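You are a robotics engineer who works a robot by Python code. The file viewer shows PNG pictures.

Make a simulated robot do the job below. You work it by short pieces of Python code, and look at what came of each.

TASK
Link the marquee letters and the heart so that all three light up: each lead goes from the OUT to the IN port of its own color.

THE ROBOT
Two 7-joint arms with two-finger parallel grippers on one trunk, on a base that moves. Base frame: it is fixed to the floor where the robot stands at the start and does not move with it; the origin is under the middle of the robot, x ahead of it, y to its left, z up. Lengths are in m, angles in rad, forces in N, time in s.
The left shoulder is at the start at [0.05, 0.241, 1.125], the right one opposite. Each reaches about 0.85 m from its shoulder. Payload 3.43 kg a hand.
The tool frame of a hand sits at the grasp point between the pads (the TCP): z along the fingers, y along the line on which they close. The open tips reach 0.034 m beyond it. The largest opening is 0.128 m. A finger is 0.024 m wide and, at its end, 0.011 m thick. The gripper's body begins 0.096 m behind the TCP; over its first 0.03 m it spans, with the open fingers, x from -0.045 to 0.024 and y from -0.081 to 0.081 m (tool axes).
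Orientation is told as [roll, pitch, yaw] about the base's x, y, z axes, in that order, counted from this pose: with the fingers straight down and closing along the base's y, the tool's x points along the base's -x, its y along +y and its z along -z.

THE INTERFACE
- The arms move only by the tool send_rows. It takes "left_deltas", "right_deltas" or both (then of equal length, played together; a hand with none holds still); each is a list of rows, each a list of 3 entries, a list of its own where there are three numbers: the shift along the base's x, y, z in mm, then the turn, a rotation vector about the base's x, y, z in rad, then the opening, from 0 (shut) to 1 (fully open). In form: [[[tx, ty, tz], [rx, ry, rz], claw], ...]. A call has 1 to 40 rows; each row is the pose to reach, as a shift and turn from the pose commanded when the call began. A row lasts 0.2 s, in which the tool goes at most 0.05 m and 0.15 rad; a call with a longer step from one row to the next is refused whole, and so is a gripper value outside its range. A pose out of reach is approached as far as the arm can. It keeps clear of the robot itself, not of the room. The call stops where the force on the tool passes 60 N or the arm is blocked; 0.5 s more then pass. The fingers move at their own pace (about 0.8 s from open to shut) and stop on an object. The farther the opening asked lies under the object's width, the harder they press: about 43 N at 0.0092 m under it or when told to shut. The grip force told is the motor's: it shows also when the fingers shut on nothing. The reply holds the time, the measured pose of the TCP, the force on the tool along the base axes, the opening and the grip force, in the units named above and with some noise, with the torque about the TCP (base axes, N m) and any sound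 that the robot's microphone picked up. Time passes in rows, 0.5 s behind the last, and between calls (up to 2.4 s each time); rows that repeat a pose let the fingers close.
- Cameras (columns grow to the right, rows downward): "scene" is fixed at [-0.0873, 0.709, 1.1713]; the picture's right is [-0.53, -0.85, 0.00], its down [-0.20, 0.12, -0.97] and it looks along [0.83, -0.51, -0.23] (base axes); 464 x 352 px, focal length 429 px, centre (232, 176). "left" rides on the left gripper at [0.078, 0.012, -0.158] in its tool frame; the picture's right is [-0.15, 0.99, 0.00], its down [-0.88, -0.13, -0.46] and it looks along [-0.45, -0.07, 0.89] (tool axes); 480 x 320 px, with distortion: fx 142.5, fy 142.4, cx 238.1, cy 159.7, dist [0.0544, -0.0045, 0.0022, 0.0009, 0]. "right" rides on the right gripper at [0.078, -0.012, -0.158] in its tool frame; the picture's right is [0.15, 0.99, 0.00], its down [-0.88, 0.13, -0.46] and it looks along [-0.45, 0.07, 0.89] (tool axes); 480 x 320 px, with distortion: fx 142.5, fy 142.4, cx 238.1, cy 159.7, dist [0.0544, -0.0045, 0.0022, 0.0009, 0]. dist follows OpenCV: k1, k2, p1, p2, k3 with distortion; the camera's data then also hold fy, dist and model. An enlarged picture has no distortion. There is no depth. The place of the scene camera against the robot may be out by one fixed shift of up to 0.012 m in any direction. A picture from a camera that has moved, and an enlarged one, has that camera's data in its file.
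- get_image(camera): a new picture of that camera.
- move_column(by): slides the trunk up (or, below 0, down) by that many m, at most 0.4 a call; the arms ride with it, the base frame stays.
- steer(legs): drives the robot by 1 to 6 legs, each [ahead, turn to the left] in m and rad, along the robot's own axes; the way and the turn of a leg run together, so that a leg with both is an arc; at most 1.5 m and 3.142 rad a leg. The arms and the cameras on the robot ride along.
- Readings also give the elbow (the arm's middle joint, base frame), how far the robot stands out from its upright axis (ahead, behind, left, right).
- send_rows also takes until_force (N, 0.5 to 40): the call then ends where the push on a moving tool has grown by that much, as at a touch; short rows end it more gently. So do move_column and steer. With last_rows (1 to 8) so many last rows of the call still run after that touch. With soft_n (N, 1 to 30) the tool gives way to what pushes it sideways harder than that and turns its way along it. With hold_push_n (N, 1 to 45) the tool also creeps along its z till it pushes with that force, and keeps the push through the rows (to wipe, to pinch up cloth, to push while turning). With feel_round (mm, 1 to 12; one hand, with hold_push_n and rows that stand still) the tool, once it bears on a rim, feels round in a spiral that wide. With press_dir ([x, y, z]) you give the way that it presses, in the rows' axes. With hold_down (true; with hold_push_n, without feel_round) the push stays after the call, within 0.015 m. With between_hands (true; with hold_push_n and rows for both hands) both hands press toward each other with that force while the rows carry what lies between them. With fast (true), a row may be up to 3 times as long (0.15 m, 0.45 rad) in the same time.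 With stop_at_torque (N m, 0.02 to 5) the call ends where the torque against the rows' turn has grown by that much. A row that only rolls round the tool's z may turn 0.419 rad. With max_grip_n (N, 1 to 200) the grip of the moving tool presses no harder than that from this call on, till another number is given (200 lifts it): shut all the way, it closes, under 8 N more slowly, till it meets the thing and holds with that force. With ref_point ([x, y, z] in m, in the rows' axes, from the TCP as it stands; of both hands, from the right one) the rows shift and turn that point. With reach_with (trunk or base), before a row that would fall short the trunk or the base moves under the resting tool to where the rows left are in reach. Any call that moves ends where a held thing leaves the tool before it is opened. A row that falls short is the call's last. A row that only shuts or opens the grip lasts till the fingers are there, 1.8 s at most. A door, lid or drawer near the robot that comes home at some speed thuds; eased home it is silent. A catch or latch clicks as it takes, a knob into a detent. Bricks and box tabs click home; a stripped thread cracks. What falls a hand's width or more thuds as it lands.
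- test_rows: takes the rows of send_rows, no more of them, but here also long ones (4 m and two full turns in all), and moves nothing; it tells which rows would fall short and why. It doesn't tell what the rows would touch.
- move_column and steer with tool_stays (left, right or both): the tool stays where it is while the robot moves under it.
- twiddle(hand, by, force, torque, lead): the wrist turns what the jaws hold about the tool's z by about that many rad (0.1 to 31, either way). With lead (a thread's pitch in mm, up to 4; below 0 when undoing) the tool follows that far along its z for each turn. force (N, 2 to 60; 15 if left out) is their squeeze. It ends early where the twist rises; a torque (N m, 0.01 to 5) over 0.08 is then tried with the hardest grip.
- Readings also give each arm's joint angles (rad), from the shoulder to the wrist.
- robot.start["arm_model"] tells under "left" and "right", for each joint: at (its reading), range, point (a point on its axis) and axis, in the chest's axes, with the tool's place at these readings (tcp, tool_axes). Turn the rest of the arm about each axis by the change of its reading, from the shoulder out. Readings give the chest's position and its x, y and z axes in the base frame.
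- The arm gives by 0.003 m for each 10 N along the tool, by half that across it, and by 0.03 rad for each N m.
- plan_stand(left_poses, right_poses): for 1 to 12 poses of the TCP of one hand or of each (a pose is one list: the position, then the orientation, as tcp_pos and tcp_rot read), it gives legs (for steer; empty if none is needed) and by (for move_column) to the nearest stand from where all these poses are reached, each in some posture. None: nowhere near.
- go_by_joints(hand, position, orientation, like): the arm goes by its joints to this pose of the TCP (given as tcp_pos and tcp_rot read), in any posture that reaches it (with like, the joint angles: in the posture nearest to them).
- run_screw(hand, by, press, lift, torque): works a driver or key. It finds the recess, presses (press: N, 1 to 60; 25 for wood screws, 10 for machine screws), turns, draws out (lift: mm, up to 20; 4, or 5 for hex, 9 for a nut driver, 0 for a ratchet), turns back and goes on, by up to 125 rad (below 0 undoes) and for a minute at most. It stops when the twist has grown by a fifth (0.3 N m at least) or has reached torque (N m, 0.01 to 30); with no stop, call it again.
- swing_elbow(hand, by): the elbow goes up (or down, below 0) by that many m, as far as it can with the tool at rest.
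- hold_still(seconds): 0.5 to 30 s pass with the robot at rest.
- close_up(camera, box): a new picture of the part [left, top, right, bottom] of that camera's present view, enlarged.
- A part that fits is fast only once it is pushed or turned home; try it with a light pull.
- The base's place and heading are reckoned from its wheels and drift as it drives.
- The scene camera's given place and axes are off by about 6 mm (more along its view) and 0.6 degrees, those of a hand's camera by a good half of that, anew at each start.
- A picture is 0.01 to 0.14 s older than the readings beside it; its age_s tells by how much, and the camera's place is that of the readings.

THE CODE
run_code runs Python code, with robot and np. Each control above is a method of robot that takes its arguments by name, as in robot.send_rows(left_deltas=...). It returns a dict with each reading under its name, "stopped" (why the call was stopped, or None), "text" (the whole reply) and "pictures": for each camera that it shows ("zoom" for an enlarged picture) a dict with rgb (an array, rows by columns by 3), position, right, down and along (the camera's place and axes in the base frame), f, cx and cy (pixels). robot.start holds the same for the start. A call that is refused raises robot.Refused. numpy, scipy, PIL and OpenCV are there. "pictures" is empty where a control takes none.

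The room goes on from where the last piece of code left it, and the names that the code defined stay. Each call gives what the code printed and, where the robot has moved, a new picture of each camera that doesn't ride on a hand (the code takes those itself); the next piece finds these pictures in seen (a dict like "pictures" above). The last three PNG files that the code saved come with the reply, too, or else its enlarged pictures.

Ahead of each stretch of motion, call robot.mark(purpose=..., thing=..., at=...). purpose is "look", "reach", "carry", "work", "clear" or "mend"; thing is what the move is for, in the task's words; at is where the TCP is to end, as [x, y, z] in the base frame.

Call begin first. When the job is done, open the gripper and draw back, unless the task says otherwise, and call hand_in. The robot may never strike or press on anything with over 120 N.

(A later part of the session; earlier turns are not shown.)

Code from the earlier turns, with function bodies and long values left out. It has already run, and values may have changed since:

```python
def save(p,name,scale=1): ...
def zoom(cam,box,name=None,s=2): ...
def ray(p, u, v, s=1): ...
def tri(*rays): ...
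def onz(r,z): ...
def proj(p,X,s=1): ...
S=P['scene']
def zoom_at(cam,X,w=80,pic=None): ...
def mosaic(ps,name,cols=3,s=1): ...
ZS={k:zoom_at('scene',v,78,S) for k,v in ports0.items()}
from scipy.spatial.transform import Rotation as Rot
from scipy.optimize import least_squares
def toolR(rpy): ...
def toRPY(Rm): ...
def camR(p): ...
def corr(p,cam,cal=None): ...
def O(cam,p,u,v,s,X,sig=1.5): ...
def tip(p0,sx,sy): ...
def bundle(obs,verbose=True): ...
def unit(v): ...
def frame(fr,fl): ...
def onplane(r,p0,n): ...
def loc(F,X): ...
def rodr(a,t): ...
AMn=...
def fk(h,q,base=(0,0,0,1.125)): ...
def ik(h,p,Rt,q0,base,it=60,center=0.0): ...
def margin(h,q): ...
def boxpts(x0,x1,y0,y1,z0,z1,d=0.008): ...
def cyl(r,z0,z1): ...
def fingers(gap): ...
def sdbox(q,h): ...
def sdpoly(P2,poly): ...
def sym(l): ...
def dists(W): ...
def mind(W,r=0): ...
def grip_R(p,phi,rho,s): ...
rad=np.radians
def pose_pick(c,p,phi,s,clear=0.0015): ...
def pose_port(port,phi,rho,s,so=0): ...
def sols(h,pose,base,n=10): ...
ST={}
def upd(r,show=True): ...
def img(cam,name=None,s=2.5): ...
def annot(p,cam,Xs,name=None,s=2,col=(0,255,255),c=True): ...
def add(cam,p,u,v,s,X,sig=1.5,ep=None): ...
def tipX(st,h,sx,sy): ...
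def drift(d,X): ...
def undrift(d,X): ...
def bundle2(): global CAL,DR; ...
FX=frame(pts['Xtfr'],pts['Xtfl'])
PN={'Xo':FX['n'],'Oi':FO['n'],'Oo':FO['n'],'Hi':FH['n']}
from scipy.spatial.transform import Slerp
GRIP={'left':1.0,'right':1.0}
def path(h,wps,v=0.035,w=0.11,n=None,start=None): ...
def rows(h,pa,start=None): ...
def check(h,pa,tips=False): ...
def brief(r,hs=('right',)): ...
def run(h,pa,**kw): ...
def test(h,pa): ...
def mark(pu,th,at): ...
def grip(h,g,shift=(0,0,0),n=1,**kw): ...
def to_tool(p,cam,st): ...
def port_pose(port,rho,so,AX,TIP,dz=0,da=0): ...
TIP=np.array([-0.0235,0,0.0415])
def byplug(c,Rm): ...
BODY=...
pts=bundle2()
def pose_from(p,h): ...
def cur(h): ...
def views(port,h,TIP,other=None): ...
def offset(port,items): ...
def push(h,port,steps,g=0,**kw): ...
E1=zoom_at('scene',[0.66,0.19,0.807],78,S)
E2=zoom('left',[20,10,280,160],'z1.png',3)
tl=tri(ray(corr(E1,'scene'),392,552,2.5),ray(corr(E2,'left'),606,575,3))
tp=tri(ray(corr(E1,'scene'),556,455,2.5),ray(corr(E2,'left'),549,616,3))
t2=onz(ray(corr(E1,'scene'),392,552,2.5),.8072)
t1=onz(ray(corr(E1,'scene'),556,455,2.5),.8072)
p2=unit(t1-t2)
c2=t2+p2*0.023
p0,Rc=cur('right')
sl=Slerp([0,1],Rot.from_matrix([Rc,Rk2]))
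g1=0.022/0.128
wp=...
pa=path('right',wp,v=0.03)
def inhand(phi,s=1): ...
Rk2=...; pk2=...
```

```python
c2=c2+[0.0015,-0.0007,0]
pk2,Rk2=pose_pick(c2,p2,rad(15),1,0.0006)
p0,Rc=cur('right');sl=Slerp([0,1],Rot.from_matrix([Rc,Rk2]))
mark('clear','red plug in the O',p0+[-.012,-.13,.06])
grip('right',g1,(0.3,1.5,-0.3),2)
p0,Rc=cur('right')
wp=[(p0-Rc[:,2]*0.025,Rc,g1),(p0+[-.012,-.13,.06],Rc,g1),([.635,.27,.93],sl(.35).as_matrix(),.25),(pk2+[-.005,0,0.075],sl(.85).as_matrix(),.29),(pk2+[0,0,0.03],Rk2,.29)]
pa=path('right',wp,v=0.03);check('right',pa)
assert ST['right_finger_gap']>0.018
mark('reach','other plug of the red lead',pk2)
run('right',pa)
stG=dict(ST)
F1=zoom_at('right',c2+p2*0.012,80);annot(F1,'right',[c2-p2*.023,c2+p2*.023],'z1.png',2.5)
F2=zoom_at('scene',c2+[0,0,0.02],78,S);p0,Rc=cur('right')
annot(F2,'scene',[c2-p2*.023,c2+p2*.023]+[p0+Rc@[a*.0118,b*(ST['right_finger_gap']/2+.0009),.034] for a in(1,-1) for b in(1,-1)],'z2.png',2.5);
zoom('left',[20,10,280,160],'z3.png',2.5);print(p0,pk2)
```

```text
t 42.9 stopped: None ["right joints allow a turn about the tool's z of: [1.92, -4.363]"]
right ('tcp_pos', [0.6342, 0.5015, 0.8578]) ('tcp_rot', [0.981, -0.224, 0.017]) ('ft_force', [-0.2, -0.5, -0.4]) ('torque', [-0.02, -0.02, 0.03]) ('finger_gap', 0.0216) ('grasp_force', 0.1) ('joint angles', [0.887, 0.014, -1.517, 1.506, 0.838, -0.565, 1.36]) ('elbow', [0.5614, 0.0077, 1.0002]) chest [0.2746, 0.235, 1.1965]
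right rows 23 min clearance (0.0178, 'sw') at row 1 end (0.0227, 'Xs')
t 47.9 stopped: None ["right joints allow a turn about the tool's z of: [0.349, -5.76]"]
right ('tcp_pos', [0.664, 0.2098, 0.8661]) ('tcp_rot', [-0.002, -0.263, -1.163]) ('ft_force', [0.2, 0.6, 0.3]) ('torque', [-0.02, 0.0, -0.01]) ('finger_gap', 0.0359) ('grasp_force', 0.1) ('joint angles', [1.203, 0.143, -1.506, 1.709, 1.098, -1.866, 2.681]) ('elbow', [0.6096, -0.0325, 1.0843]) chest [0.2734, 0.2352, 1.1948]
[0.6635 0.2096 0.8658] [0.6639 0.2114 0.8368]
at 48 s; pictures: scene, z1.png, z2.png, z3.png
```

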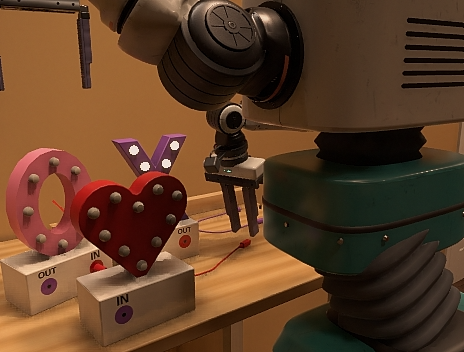

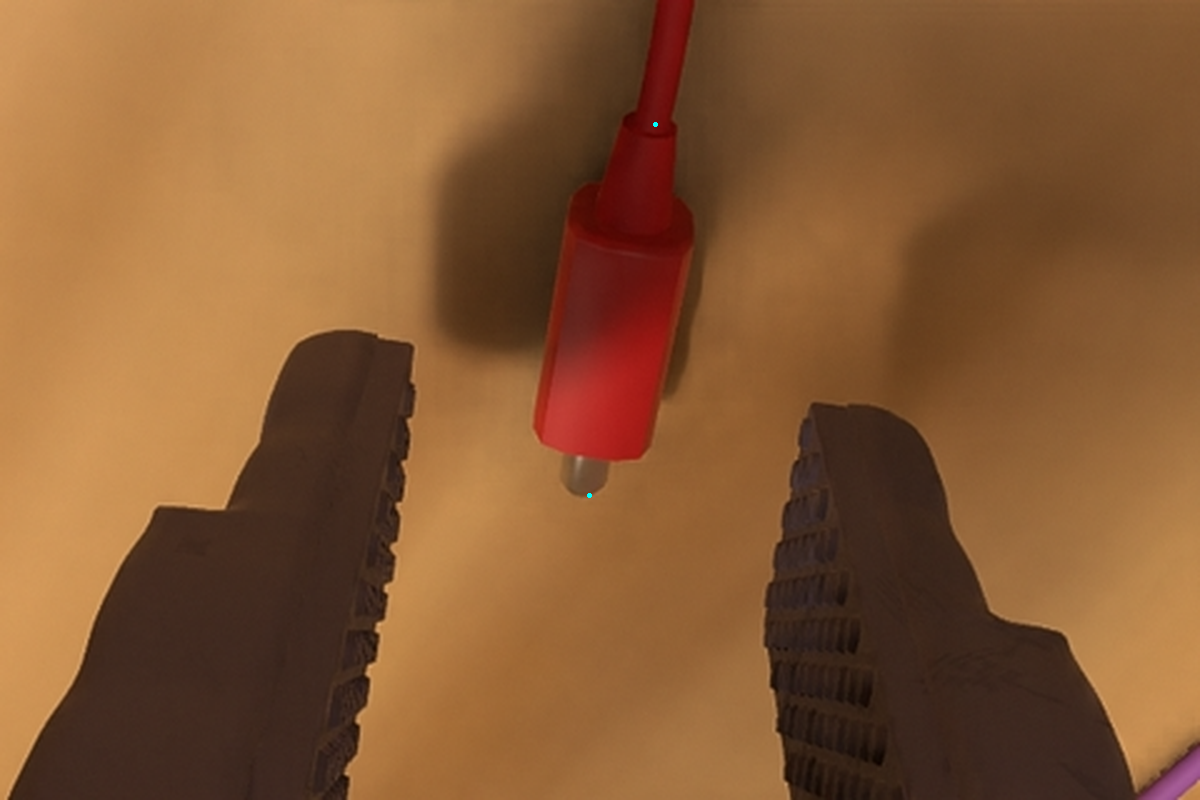

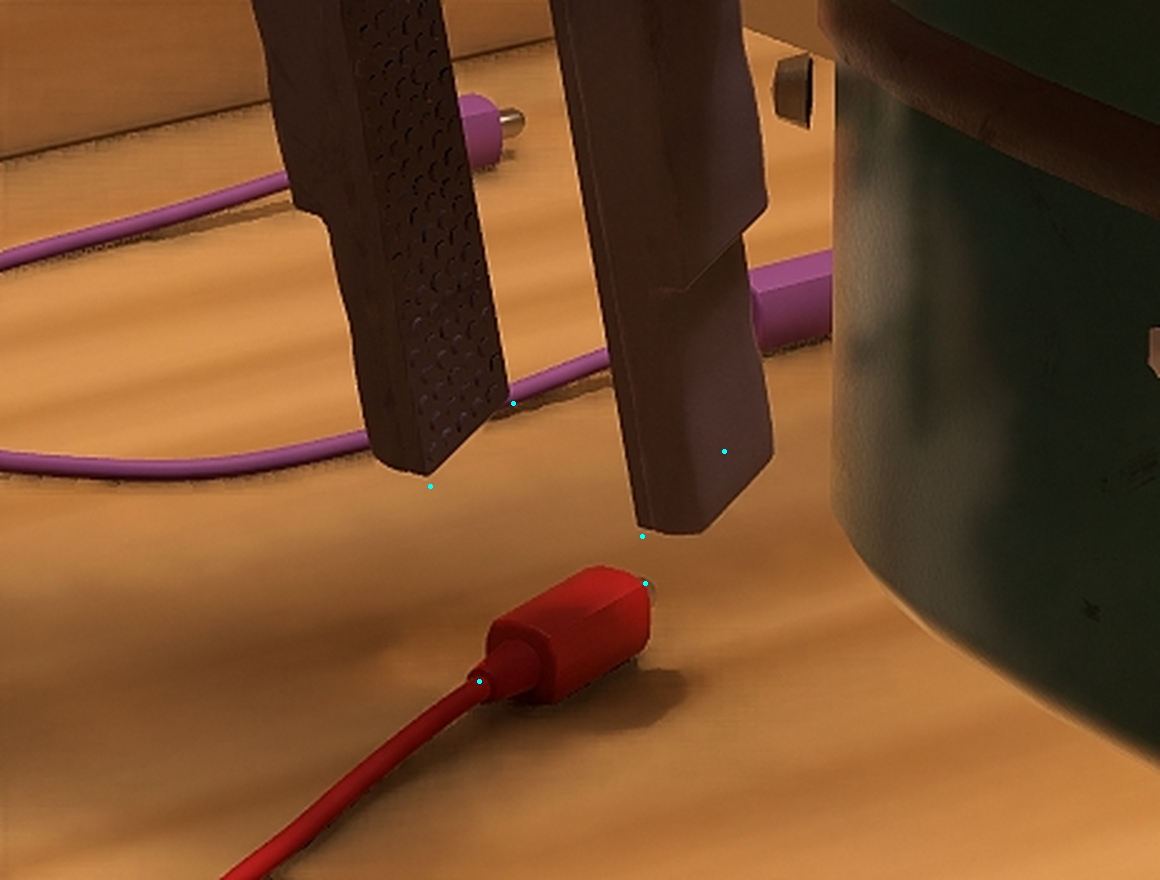

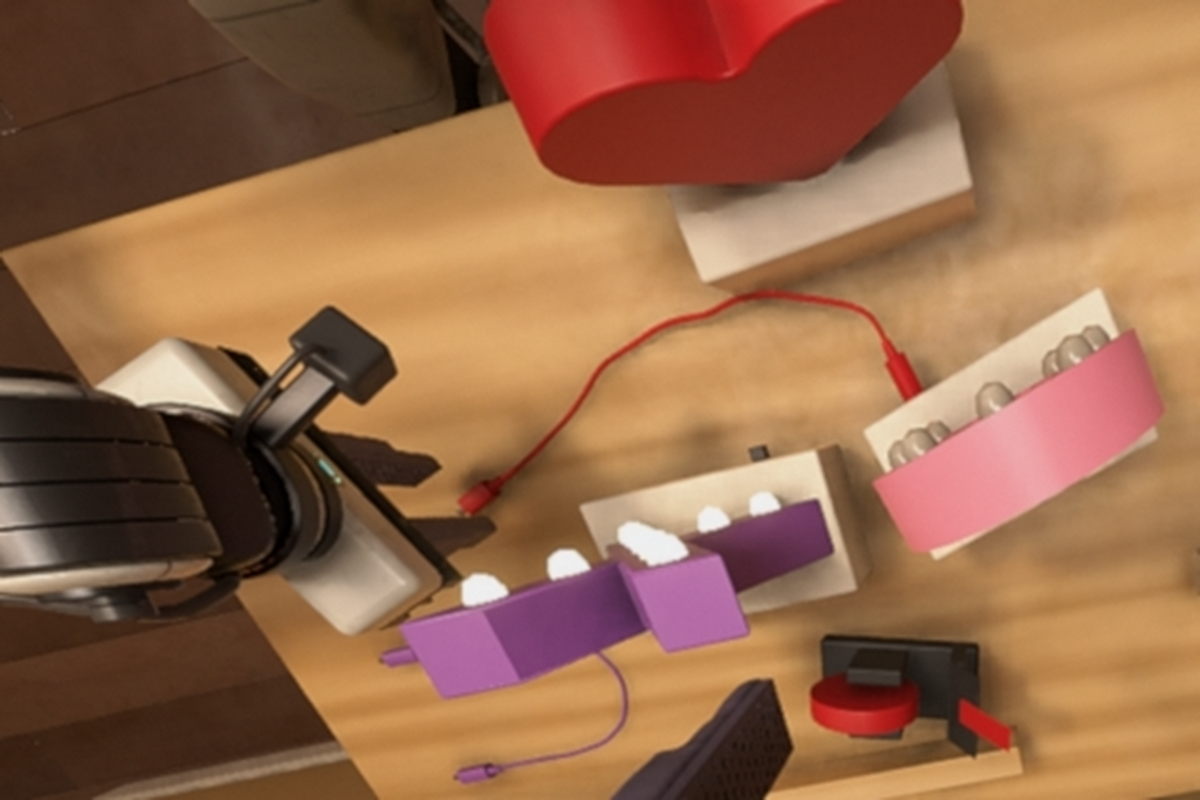

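```python
r=run('right',path('right',[(pk2+[0,0,-0.0007],Rk2,0.29)],v=0.008),until_force=5)
grip('right',0,(0,0,0),3)
stH=dict(ST);C3=zoom('right',[198,116,278,169],'z1.png',2.5)
C4=zoom_at('scene',c2+[0,0,0.01],78,S);save(C4,'z2.png',2.5)
AX2,TIP2=inhand(rad(15))
pX,RX=port_pose('Xo',rad(30),0.006,AX2,TIP2)
p0,Rc=cur('right');sl=Slerp([0,1],Rot.from_matrix([Rc,RX]))
wp=[(p0+[-.008,.005,.03],sl(.08).as_matrix(),0),([.622,.275,.872],sl(.65).as_matrix(),0),(pX-PN['Xo']*0.015,RX,0),(pX,RX,0)]
pa=path('right',wp,v=0.025);print(check('right',pa));test('right',pa);print([mind((p+Rm@TIP2)[None]) for p,Rm,g in pa])
```

```text
t 49.7 stopped: None ["right joints allow a turn about the tool's z of: [0.524, -5.76]"]
right ('tcp_pos', [0.6641, 0.2119, 0.8375]) ('tcp_rot', [0.0, -0.262, -1.161]) ('ft_force', [-0.7, -0.3, 0.5]) ('torque', [-0.04, -0.02, 0.01]) ('finger_gap', 0.0359) ('grasp_force', 0.0) ('joint angles', [1.159, 0.136, -1.543, 1.667, 1.044, -1.813, 2.665]) ('elbow', [0.6067, -0.0294, 1.0689]) chest [0.2733, 0.2351, 1.1948]
t 51.1 stopped: None ["right joints allow a turn about the tool's z of: [0.524, -5.76]"]
right ('tcp_pos', [0.6645, 0.2115, 0.8375]) ('tcp_rot', [0.006, -0.257, -1.162]) ('ft_force', [-0.3, 1.1, 0.4]) ('torque', [0.03, 0.04, -0.01]) ('finger_gap', 0.0118) ('grasp_force', 43.5) ('joint angles', [1.157, 0.143, -1.541, 1.676, 1.038, -1.808, 2.667]) ('elbow', [0.6038, -0.0321, 1.0727]) chest [0.2733, 0.2351, 1.1948]
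right rows 15 min clearance (0.0242, 'Xs') at row 0 end (0.0302, 'Xb')
[(0.0242, 'Xs'), (0.0266, 'Xs'), (0.0349, 'Xs'), (0.0431, 'Xs'), (0.0503, 'Xs'), (0.0541, 'Xs'), (0.0556, 'Xs'), (0.054, 'Xb'), (0.0505, 'Xb'), (0.0477, 'Xb'), (0.0474, 'Xb'), (0.0472, 'Xb'), (0.0461, 'Xb'), (0.0405, 'Xb'), (0.0302, 'Xb')]
every row is in reach
[(0.0181, 'T'), (0.0353, 'T'), (0.0382, 'T'), (0.0388, 'T'), (0.0393, 'T'), (0.0398, 'T'), (0.0403, 'T'), (0.0409, 'T'), (0.0416, 'T'), (0.0357, 'Xb'), (0.027, 'Xb'), (0.0251, 'Xb'), (0.0233, 'Xb'), (0.0178, 'Xb'), (0.0076, 'Xb')]
at 51 s; pictures: scene, z1.png, z2.png
```

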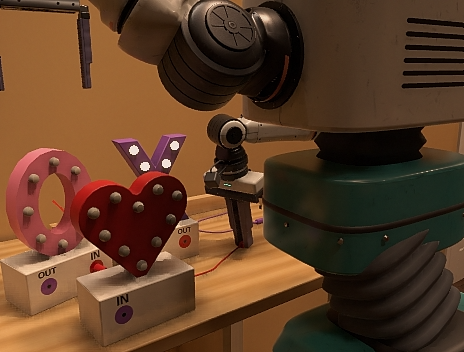

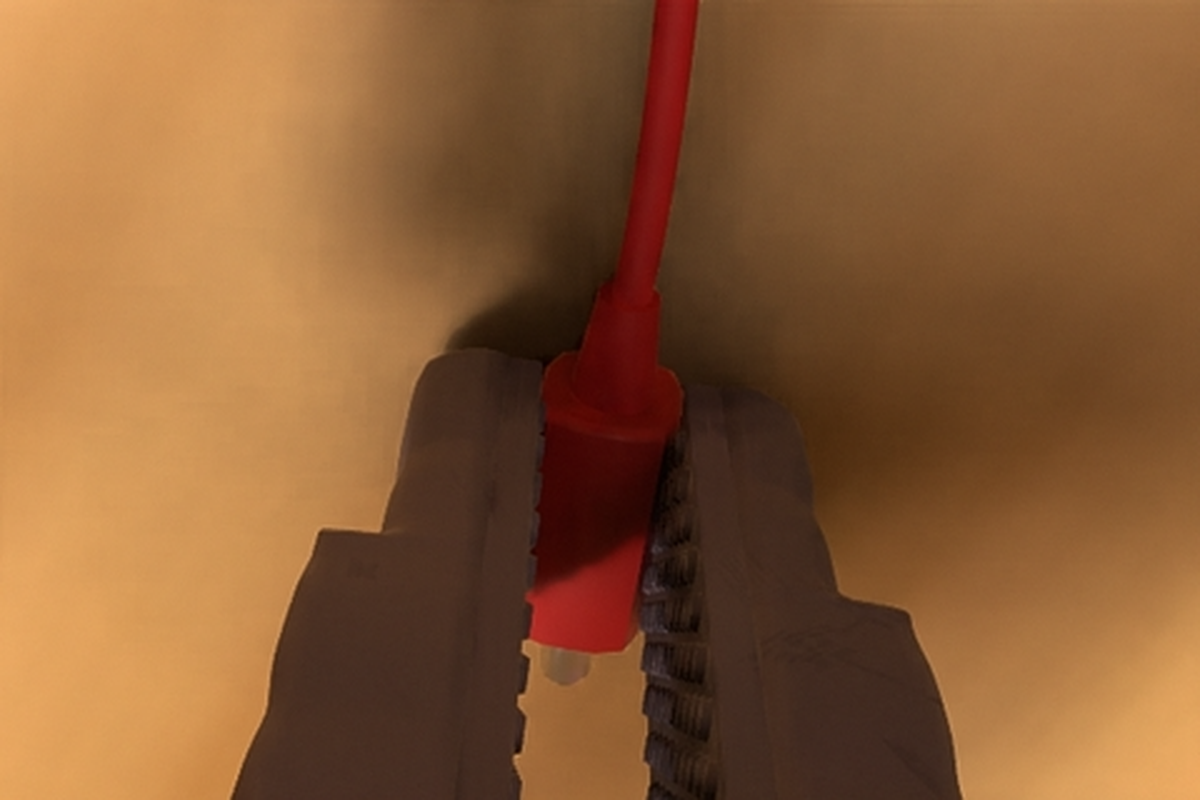

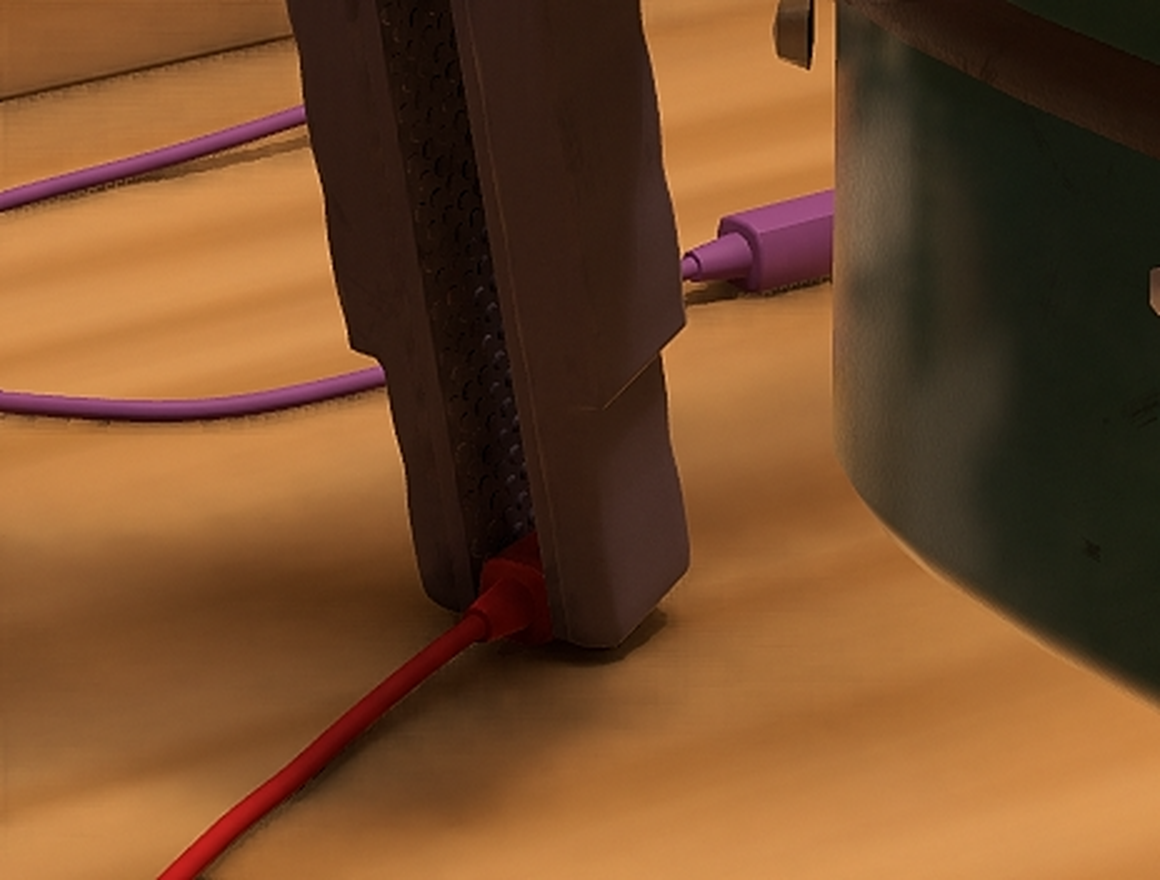

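```python
mark('carry','red lead to the OUT port of the X',pX)
run('right',pa)
V=views('Xo','right',TIP2,'left')
```

```text
t 54.5 stopped: None ["right joints allow a turn about the tool's z of: [2.094, -4.189]"]
right ('tcp_pos', [0.643, 0.3297, 0.8643]) ('tcp_rot', [0.537, -0.231, -0.076]) ('ft_force', [-0.3, -0.3, -0.5]) ('torque', [-0.01, 0.02, -0.02]) ('finger_gap', 0.0118) ('grasp_force', 43.3) ('joint angles', [1.208, 0.321, -1.672, 1.981, 0.824, -1.037, 1.801]) ('elbow', [0.602, -0.0881, 1.0851]) chest [0.2734, 0.2351, 1.195]
tip-port n,a,z mm [-4.8  0.2 -0.1]
at 55 s; pictures: scene, z1.png, z2.png, z3.png
```

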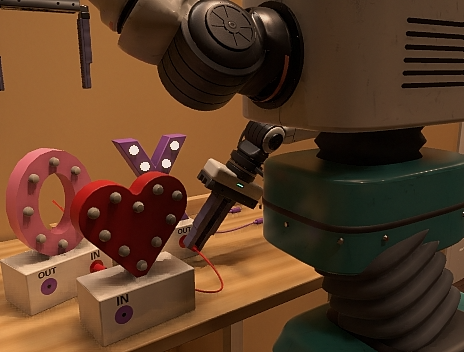

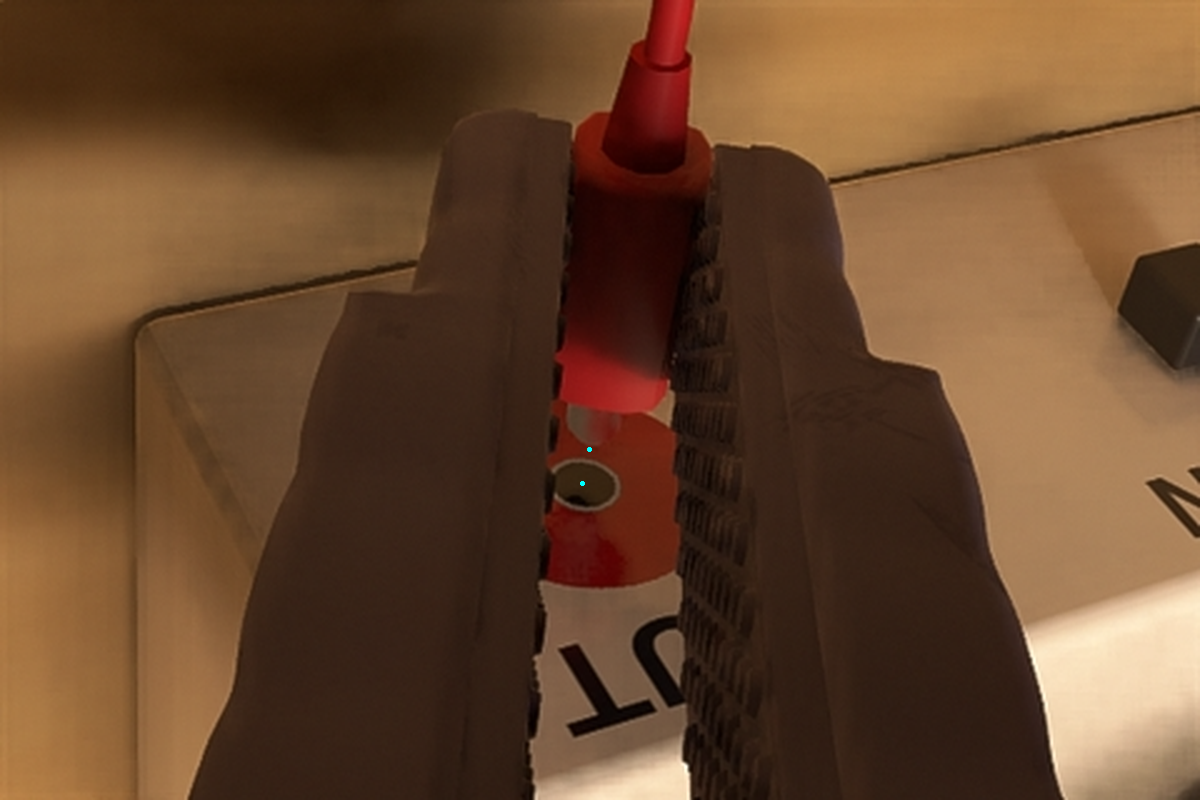

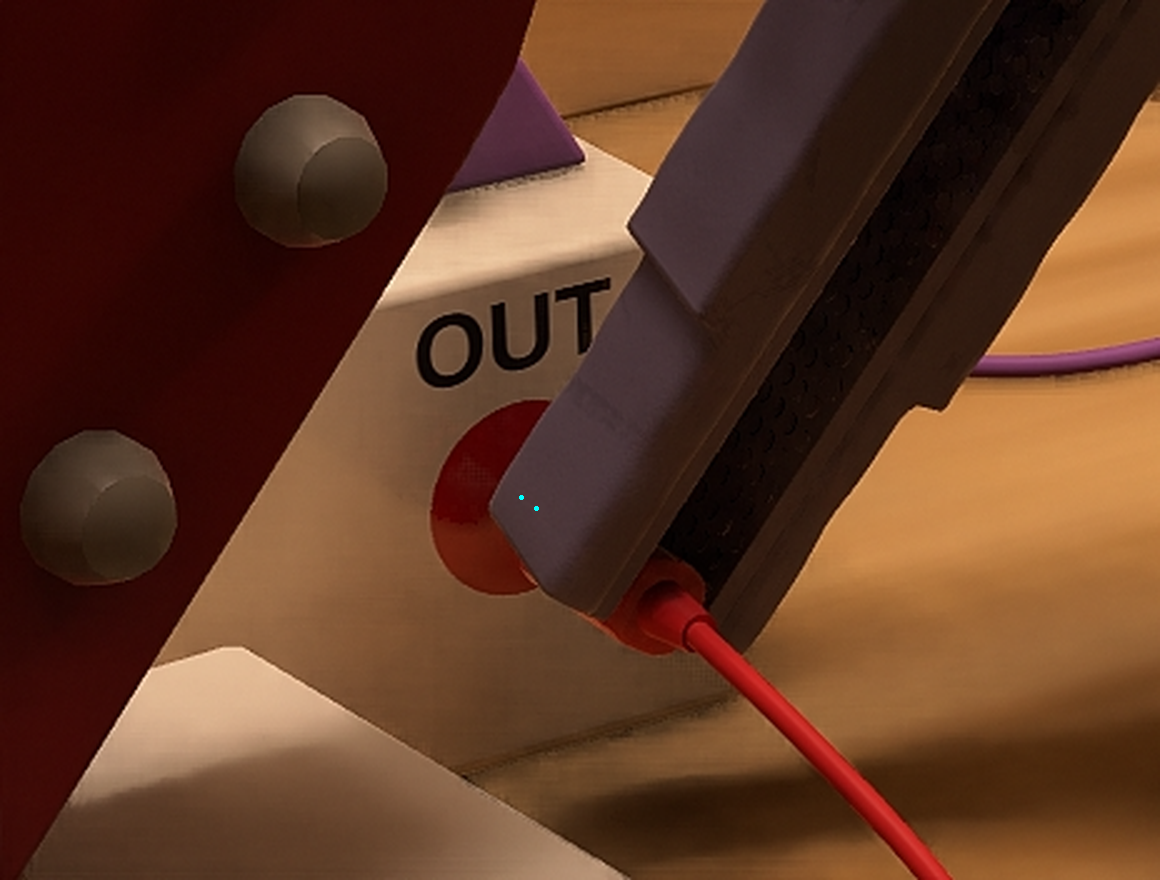

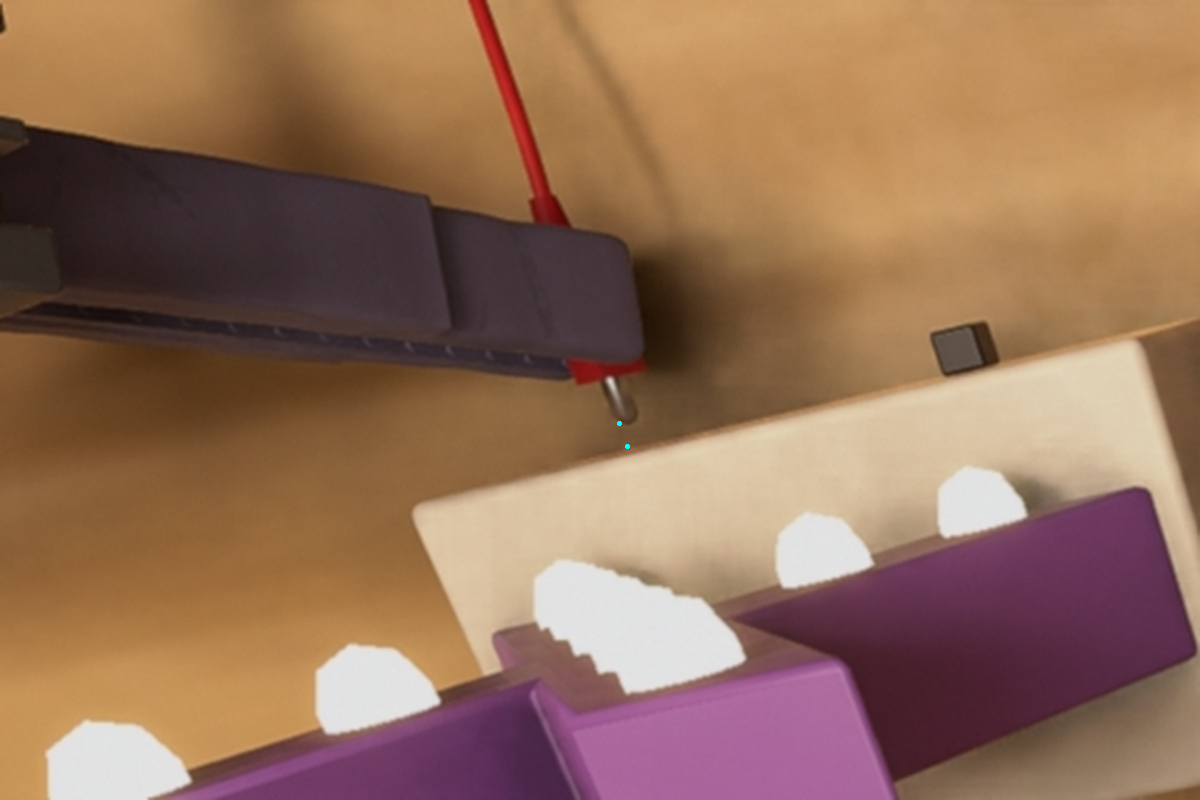

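```python
q=corr(V['left'],'left');s1=np.array([411,505])-proj(q,pts['Xtfr'],2.5);s2=np.array([1143,337])-proj(q,pts['Xtfl'],2.5);print(s1,s2)
hole=proj(q,pts['Xo'],2.5)+0.75*s1+0.25*s2
x=offset('Xo',[('right',V['right'],(594,420),(585,485),2),('left',V['left'],(623,410),hole,3)])
print(loc(FX,pts['Xo']))
```

```text
[ 2.8549 -1.9596] [6.1003 1.2054]
ball centre - hole (n,a,z) mm [-7.3856  0.7651 -1.7159] res [-0.0861  0.1358  0.2649 -0.4436] sd [0.4315 0.2948 0.4231]
[-0.0466 -0.0453  0.8399]
at 55 s; pictures: none, as the robot has not moved
```

```python
def tail2ball(cam,p,port,uv):
    q=corr(p,cam);b=pts[port]-PN[port]*0.008;return np.array(uv)+proj(q,b,2.5)-proj(q,b-PN[port]*0.0432,2.5)
hs=proj(corr(V['scene'],'scene'),sum(ray(corr(ZS['Xo'],'scene'),375,281,1.5)),2.5);print(hs)
print(tail2ball('right',V['right'],'Xo',(663,57)),tail2ball('left',V['left'],'Xo',(544,198)))
x=offset('Xo',[('right',V['right'],(594,420),(585,485),2),('left',V['left'],(623,410),hole,3),('scene',V['scene'],tail2ball('scene',V['scene'],'Xo',(698,632)),hs,4)])
```

```text
[521.6169 498.6233]
[596.3947 416.4936] [631.435  414.0018]
ball centre - hole (n,a,z) mm [-7.092   0.9753 -2.0332] res [-0.0534 -0.0842  0.9636 -0.1001  0.63   -0.6459] sd [0.3514 0.234  0.3317]
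at 55 s; pictures: none, as the robot has not moved
```

```python
mark('work','red lead plug into the OUT port of the X',pX+PN['Xo']*0.0155)
push('right','Xo',[(d,-0.9,1.6) for d in(1.5,3.5,5.5,7.5,9.5,11.5,13.5,15.5,17,18.5,18.5,18.5)],until_force=16)
V=views('Xo','right',TIP2,'left')
```

```text
t 57.1 stopped: None ["right joints allow a turn about the tool's z of: [2.094, -6.283]"]
right ('tcp_pos', [0.6538, 0.3287, 0.8673]) ('tcp_rot', [0.535, -0.221, -0.067]) ('ft_force', [-10.0, -4.1, 4.0]) ('torque', [-0.03, 0.22, 0.09]) ('finger_gap', 0.0118) ('grasp_force', 42.8) ('joint angles', [1.222, 0.325, -1.66, 1.941, 0.883, -1.012, 1.744]) ('elbow', [0.605, -0.0873, 1.0886]) chest [0.2715, 0.2332, 1.1944]
force n,a,z [-10.2204  -3.5146   4.    ]
tip-port n,a,z mm [ 6.3 -0.5  1.2]
at 57 s; pictures: scene, z1.png, z2.png, z3.png
```

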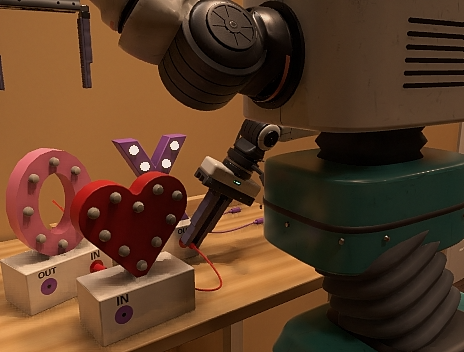

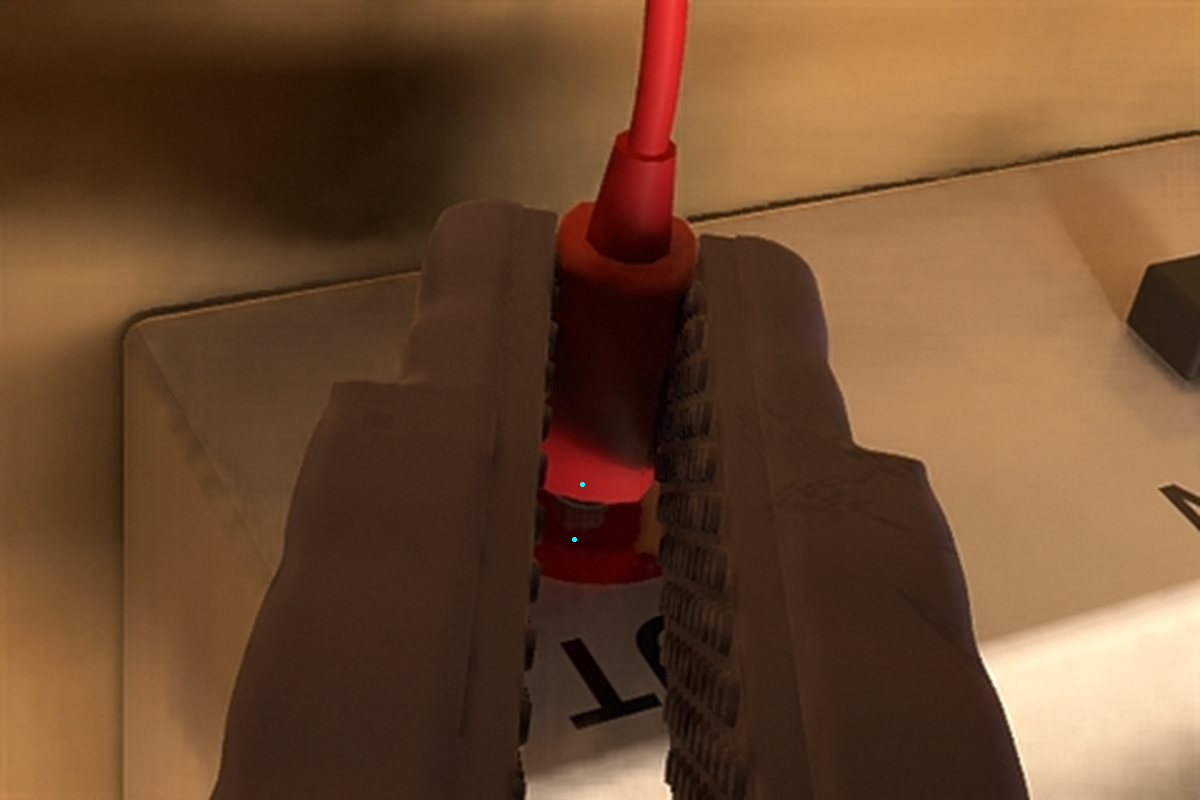

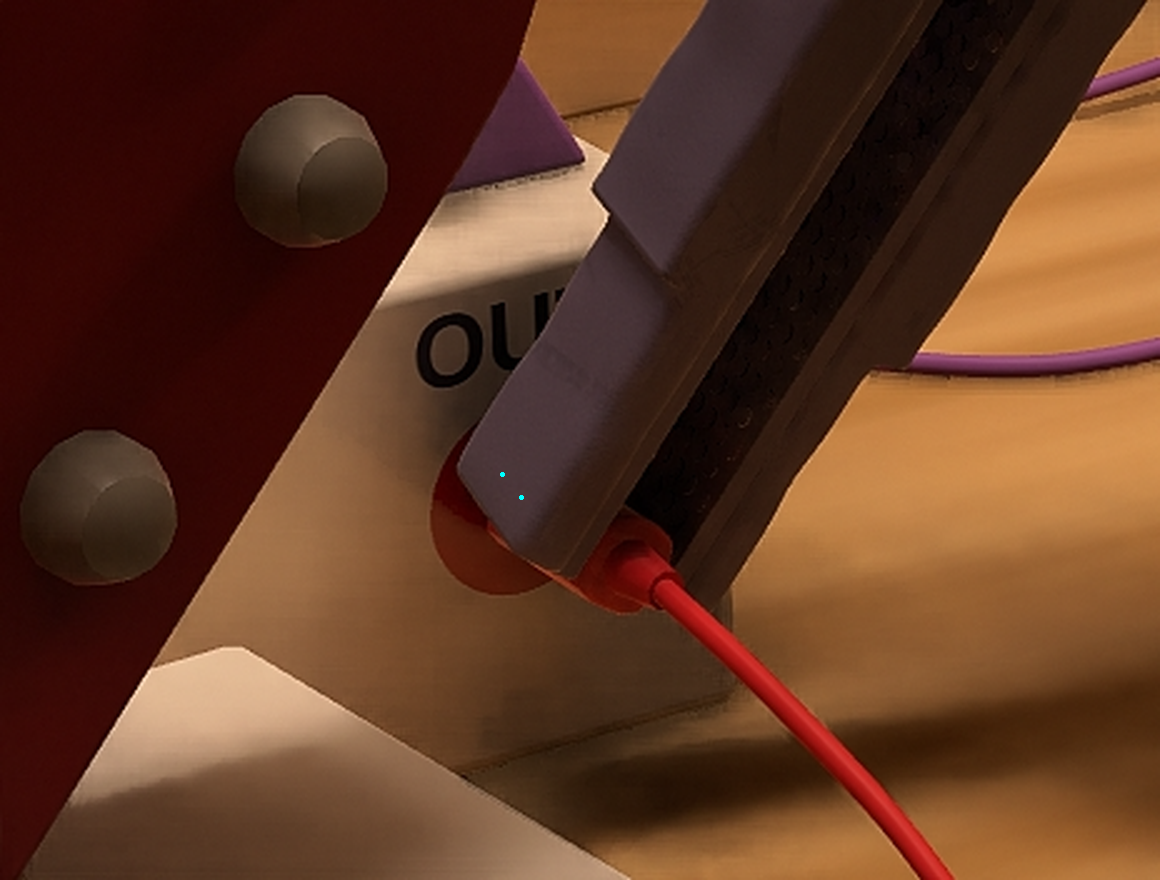

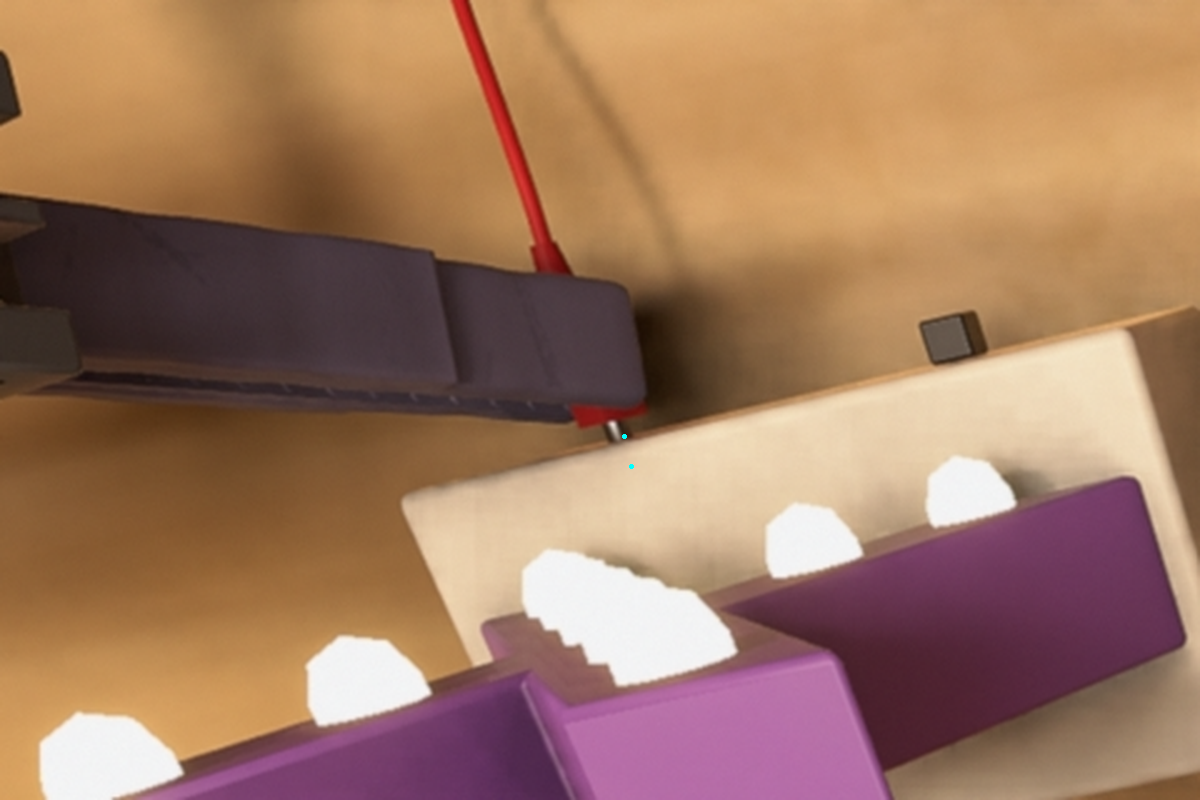

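```python
push('right','Xo',[(d,-0.7,0.8) for d in(1.5,3,4,4,4)],until_force=10)
V=views('Xo','right',TIP2,'left')
```

```text
t 58.3 stopped: None ["right joints allow a turn about the tool's z of: [2.094, -6.283]", 'heard: snap']
right ('tcp_pos', [0.6581, 0.328, 0.8663]) ('tcp_rot', [0.535, -0.217, -0.069]) ('ft_force', [-12.0, -2.0, 1.8]) ('torque', [-0.04, 0.31, 0.13]) ('finger_gap', 0.0118) ('grasp_force', 42.7) ('joint angles', [1.225, 0.323, -1.656, 1.925, 0.902, -1.005, 1.728]) ('elbow', [0.6044, -0.0873, 1.0903]) chest [0.2716, 0.2333, 1.1944]
force n,a,z [-12.0956  -1.3024   1.8   ]
tip-port n,a,z mm [10.2 -1.2  1.8]
at 58 s; pictures: scene, z1.png, z2.png, z3.png
```

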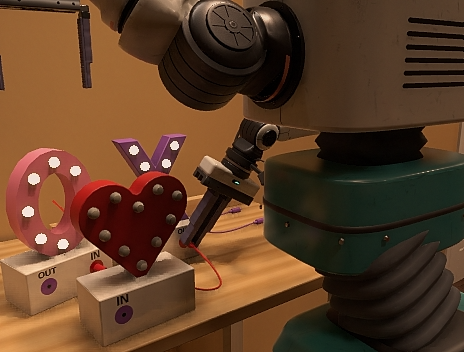

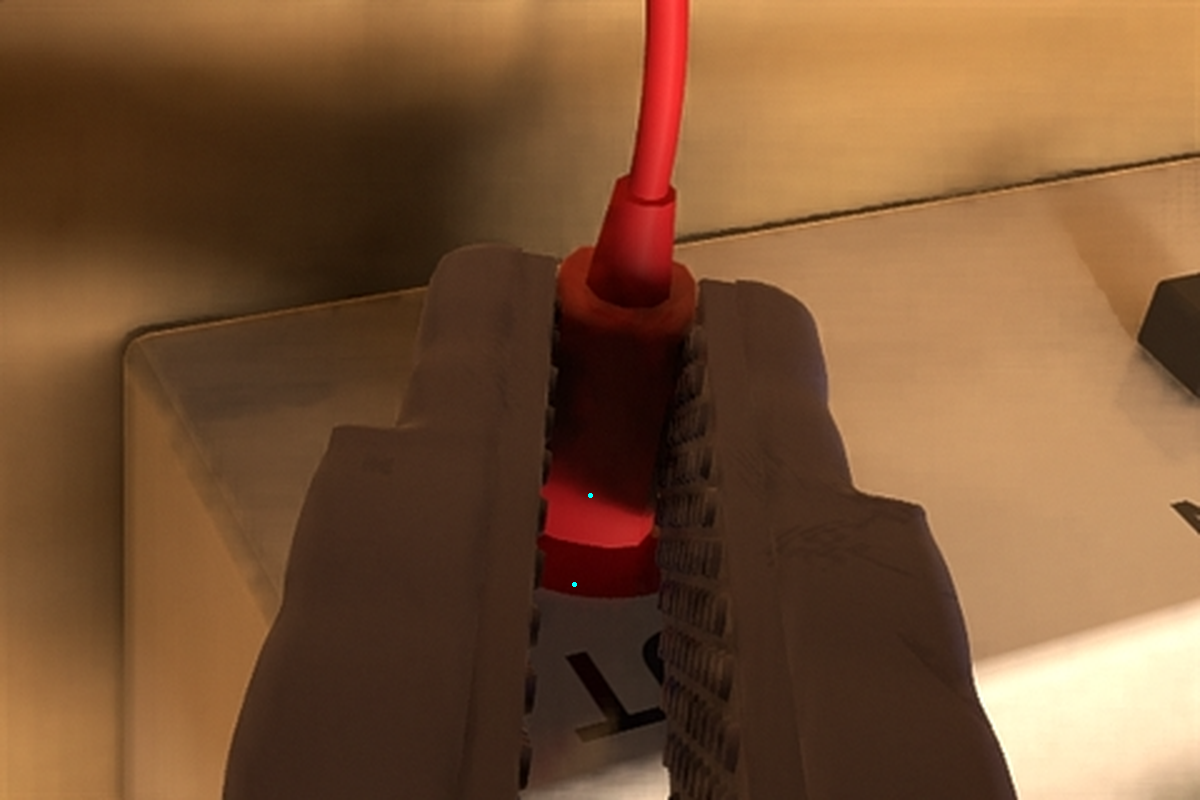

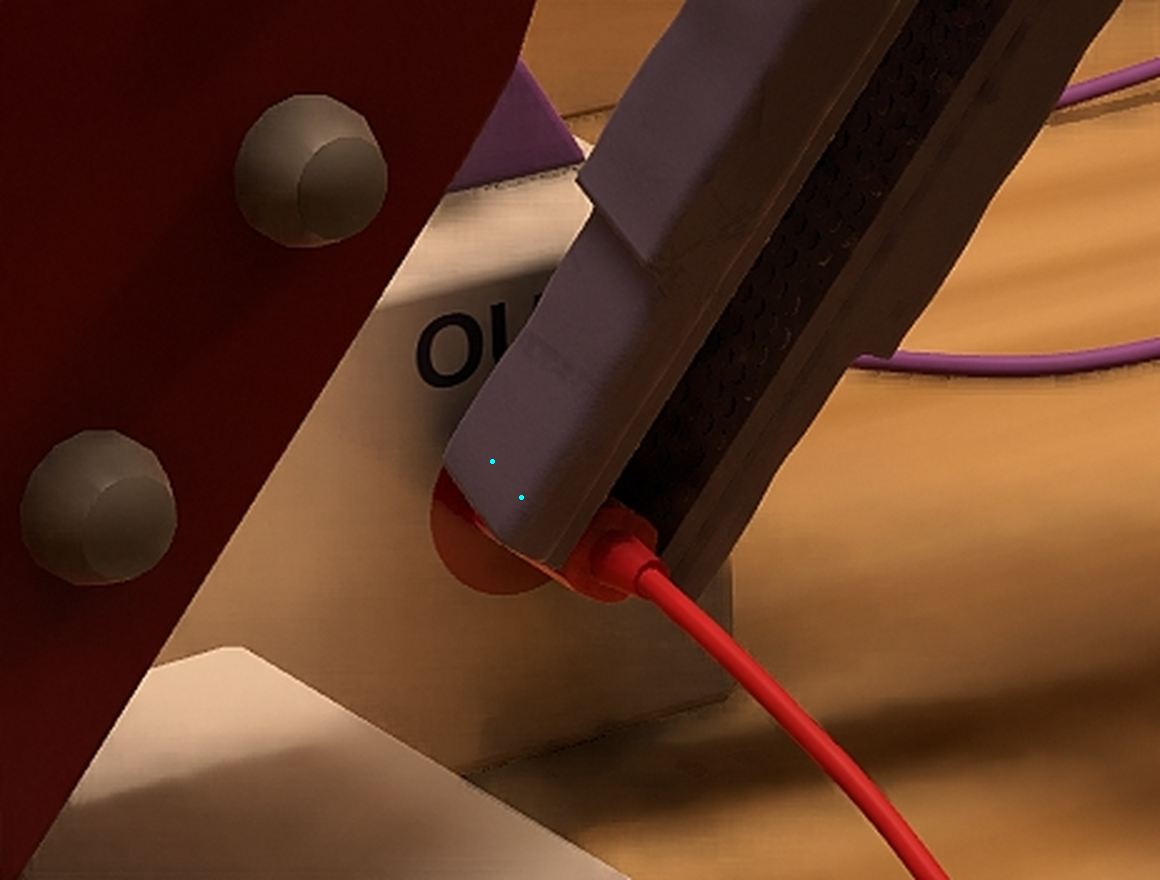

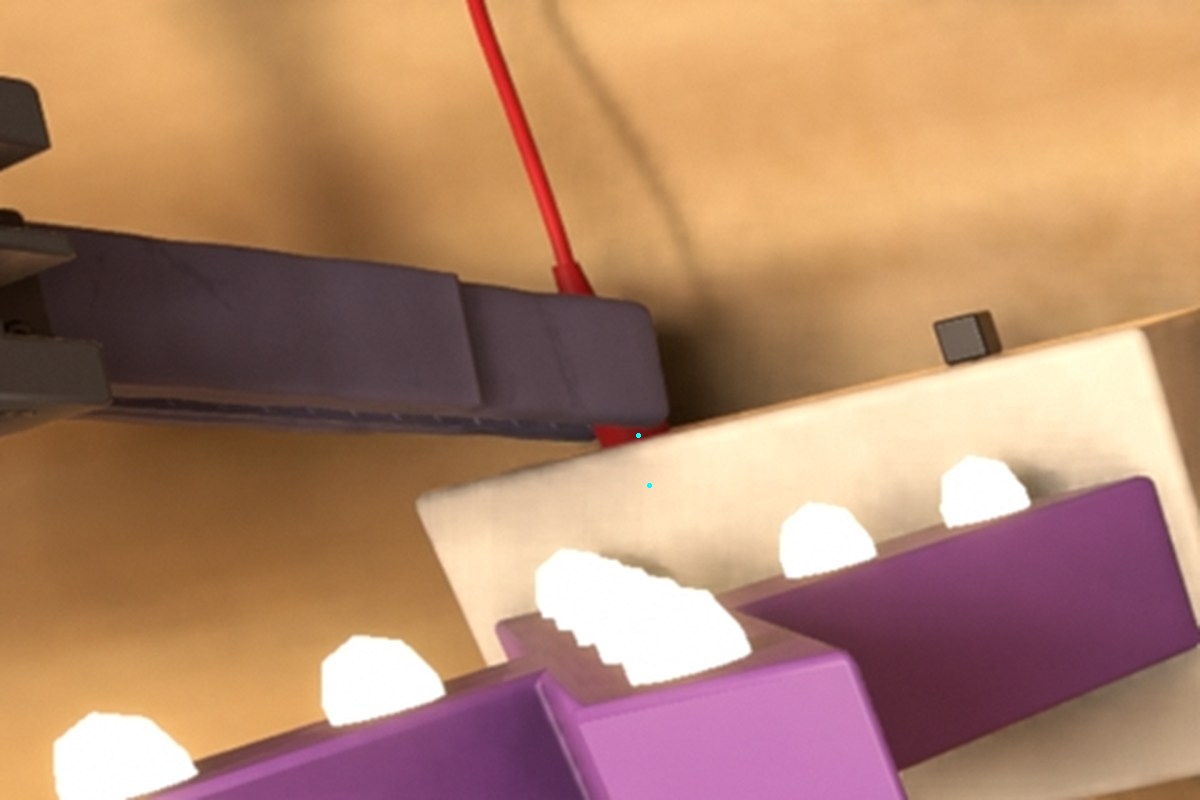

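```python
mark('work','light pull on the red plug in the X',cur('right')[0])
push('right','Xo',[(-5,0,0),(-9.3,0,0),(-9.3,0,0),(-9.3,0,0)])
V=views('Xo','right',TIP2,'left')
def armclear(h,q,base):
    x,Rm,ps,_=fk(h,q,base);t=np.linspace(0,1,15)[:,None]
    return mind(ps[1]*(1-t)+ps[3]*t,0.06),mind(ps[3]*(1-t)+ps[5]*t,0.05)
pp=unit((pts['pn_tip']-pts['pn_tail'])*[1,1,0]);cp=pts['pn_tail']+pp*0.023
PHI=rad(18)
pk3,Rk3=pose_pick(cp,pp,PHI,1,0.0006)
def ik_q3(h,p,Rt,q0,q3,base):
    r=AMn[h]['rng'];idx=[0,1,3,4,5,6]
    def f(v):
        q=np.insert(v,2,q3);x,Rm,_,_=fk(h,q,base);return np.r_[x-p,0.3*Rot.from_matrix(Rt@Rm.T).as_rotvec()]
    s=least_squares(f,np.clip(np.array(q0)[idx],r[idx,0]+.01,r[idx,1]-.01),bounds=(r[idx,0],r[idx,1]));return np.insert(s.x,2,q3),np.linalg.norm(s.fun)
for z in(1.195,1.225):
  base=(0.273,0.235,-0.004,z)
  for q3 in(-1.4,-1.6,-1.8,-2.0,-2.2,-2.4):
    q,e=ik_q3('left',pk3,Rk3,[1.2,-.09,-1.4,.98,1.34,-1.22,-.56],q3,base);print(z,np.round(q,2),round(e,4),np.round(fk('left',q,base)[2][3],3),armclear('left',q,base))
```

```text
t 59.2 stopped: None ["right joints allow a turn about the tool's z of: [2.094, -6.283]"]
right ('tcp_pos', [0.6571, 0.3292, 0.867]) ('tcp_rot', [0.537, -0.233, -0.077]) ('ft_force', [2.1, 1.3, 0.0]) ('torque', [0.04, 0.01, 0.04]) ('finger_gap', 0.0118) ('grasp_force', 43.3) ('joint angles', [1.227, 0.323, -1.67, 1.941, 0.862, -1.009, 1.765]) ('elbow', [0.606, -0.0853, 1.0919]) chest [0.2736, 0.2353, 1.1941]
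force n,a,z [2.1717 1.1763 0.    ]
tip-port n,a,z mm [10.2 -0.1  1.5]
1.195 [ 1.18 -0.1  -1.4   0.99  1.28 -1.25 -0.47] 0.0 [0.609 0.424 1.082] ((0.0148, 'Hs'), (-0.0226, 'Xs'))
1.195 [ 1.3  -0.09 -1.6   0.99  1.48 -1.13 -0.45] 0.0 [0.619 0.426 1.111] ((0.0312, 'Xs'), (-0.0141, 'Xs'))
1.195 [ 1.41 -0.11 -1.8   0.99  1.69 -1.02 -0.45] 0.0 [0.625 0.422 1.14 ] ((0.0477, 'Xs'), (-0.0005, 'Xs'))
1.195 [ 1.51 -0.15 -2.    0.99  1.92 -0.91 -0.48] 0.0 [0.627 0.412 1.169] ((0.071, 'Xs'), (0.0148, 'Xs'))
1.195 [ 1.62 -0.2  -2.2   0.99  2.18 -0.8  -0.56] 0.0 [0.624 0.396 1.196] ((0.0965, 'Xs'), (0.0303, 'Xs'))
1.195 [ 1.71 -0.28 -2.4   0.99  2.49 -0.71 -0.68] 0.0 [0.617 0.376 1.22 ] ((0.1211, 'Xs'), (0.0439, 'Xs'))
1.225 [ 1.13 -0.12 -1.4   0.93  1.24 -1.2  -0.52] 0.0 [0.601 0.417 1.098] ((0.0289, 'Hs'), (-0.0141, 'Xs'))
1.225 [ 1.23 -0.12 -1.6   0.93  1.44 -1.1  -0.49] 0.0 [0.612 0.419 1.123] ((0.0446, 'Xs'), (-0.0065, 'Xs'))
1.225 [ 1.34 -0.13 -1.8   0.93  1.65 -0.99 -0.49] 0.0 [0.619 0.415 1.15 ] ((0.059, 'Xs'), (0.0055, 'Xs'))
1.225 [ 1.44 -0.16 -2.    0.93  1.88 -0.89 -0.51] 0.0 [0.623 0.406 1.177] ((0.0794, 'Xs'), (0.0192, 'Xs'))
1.225 [ 1.53 -0.22 -2.2   0.93  2.14 -0.79 -0.58] 0.0 [0.622 0.392 1.201] ((0.102, 'Xs'), (0.0335, 'Xs'))
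1.225 [ 1.61 -0.29 -2.4   0.93  2.44 -0.7  -0.69] 0.0 [0.617 0.373 1.223] ((0.1241, 'Xs'), (0.0457, 'Xs'))
at 59 s; pictures: scene, z1.png, z2.png, z3.png
```

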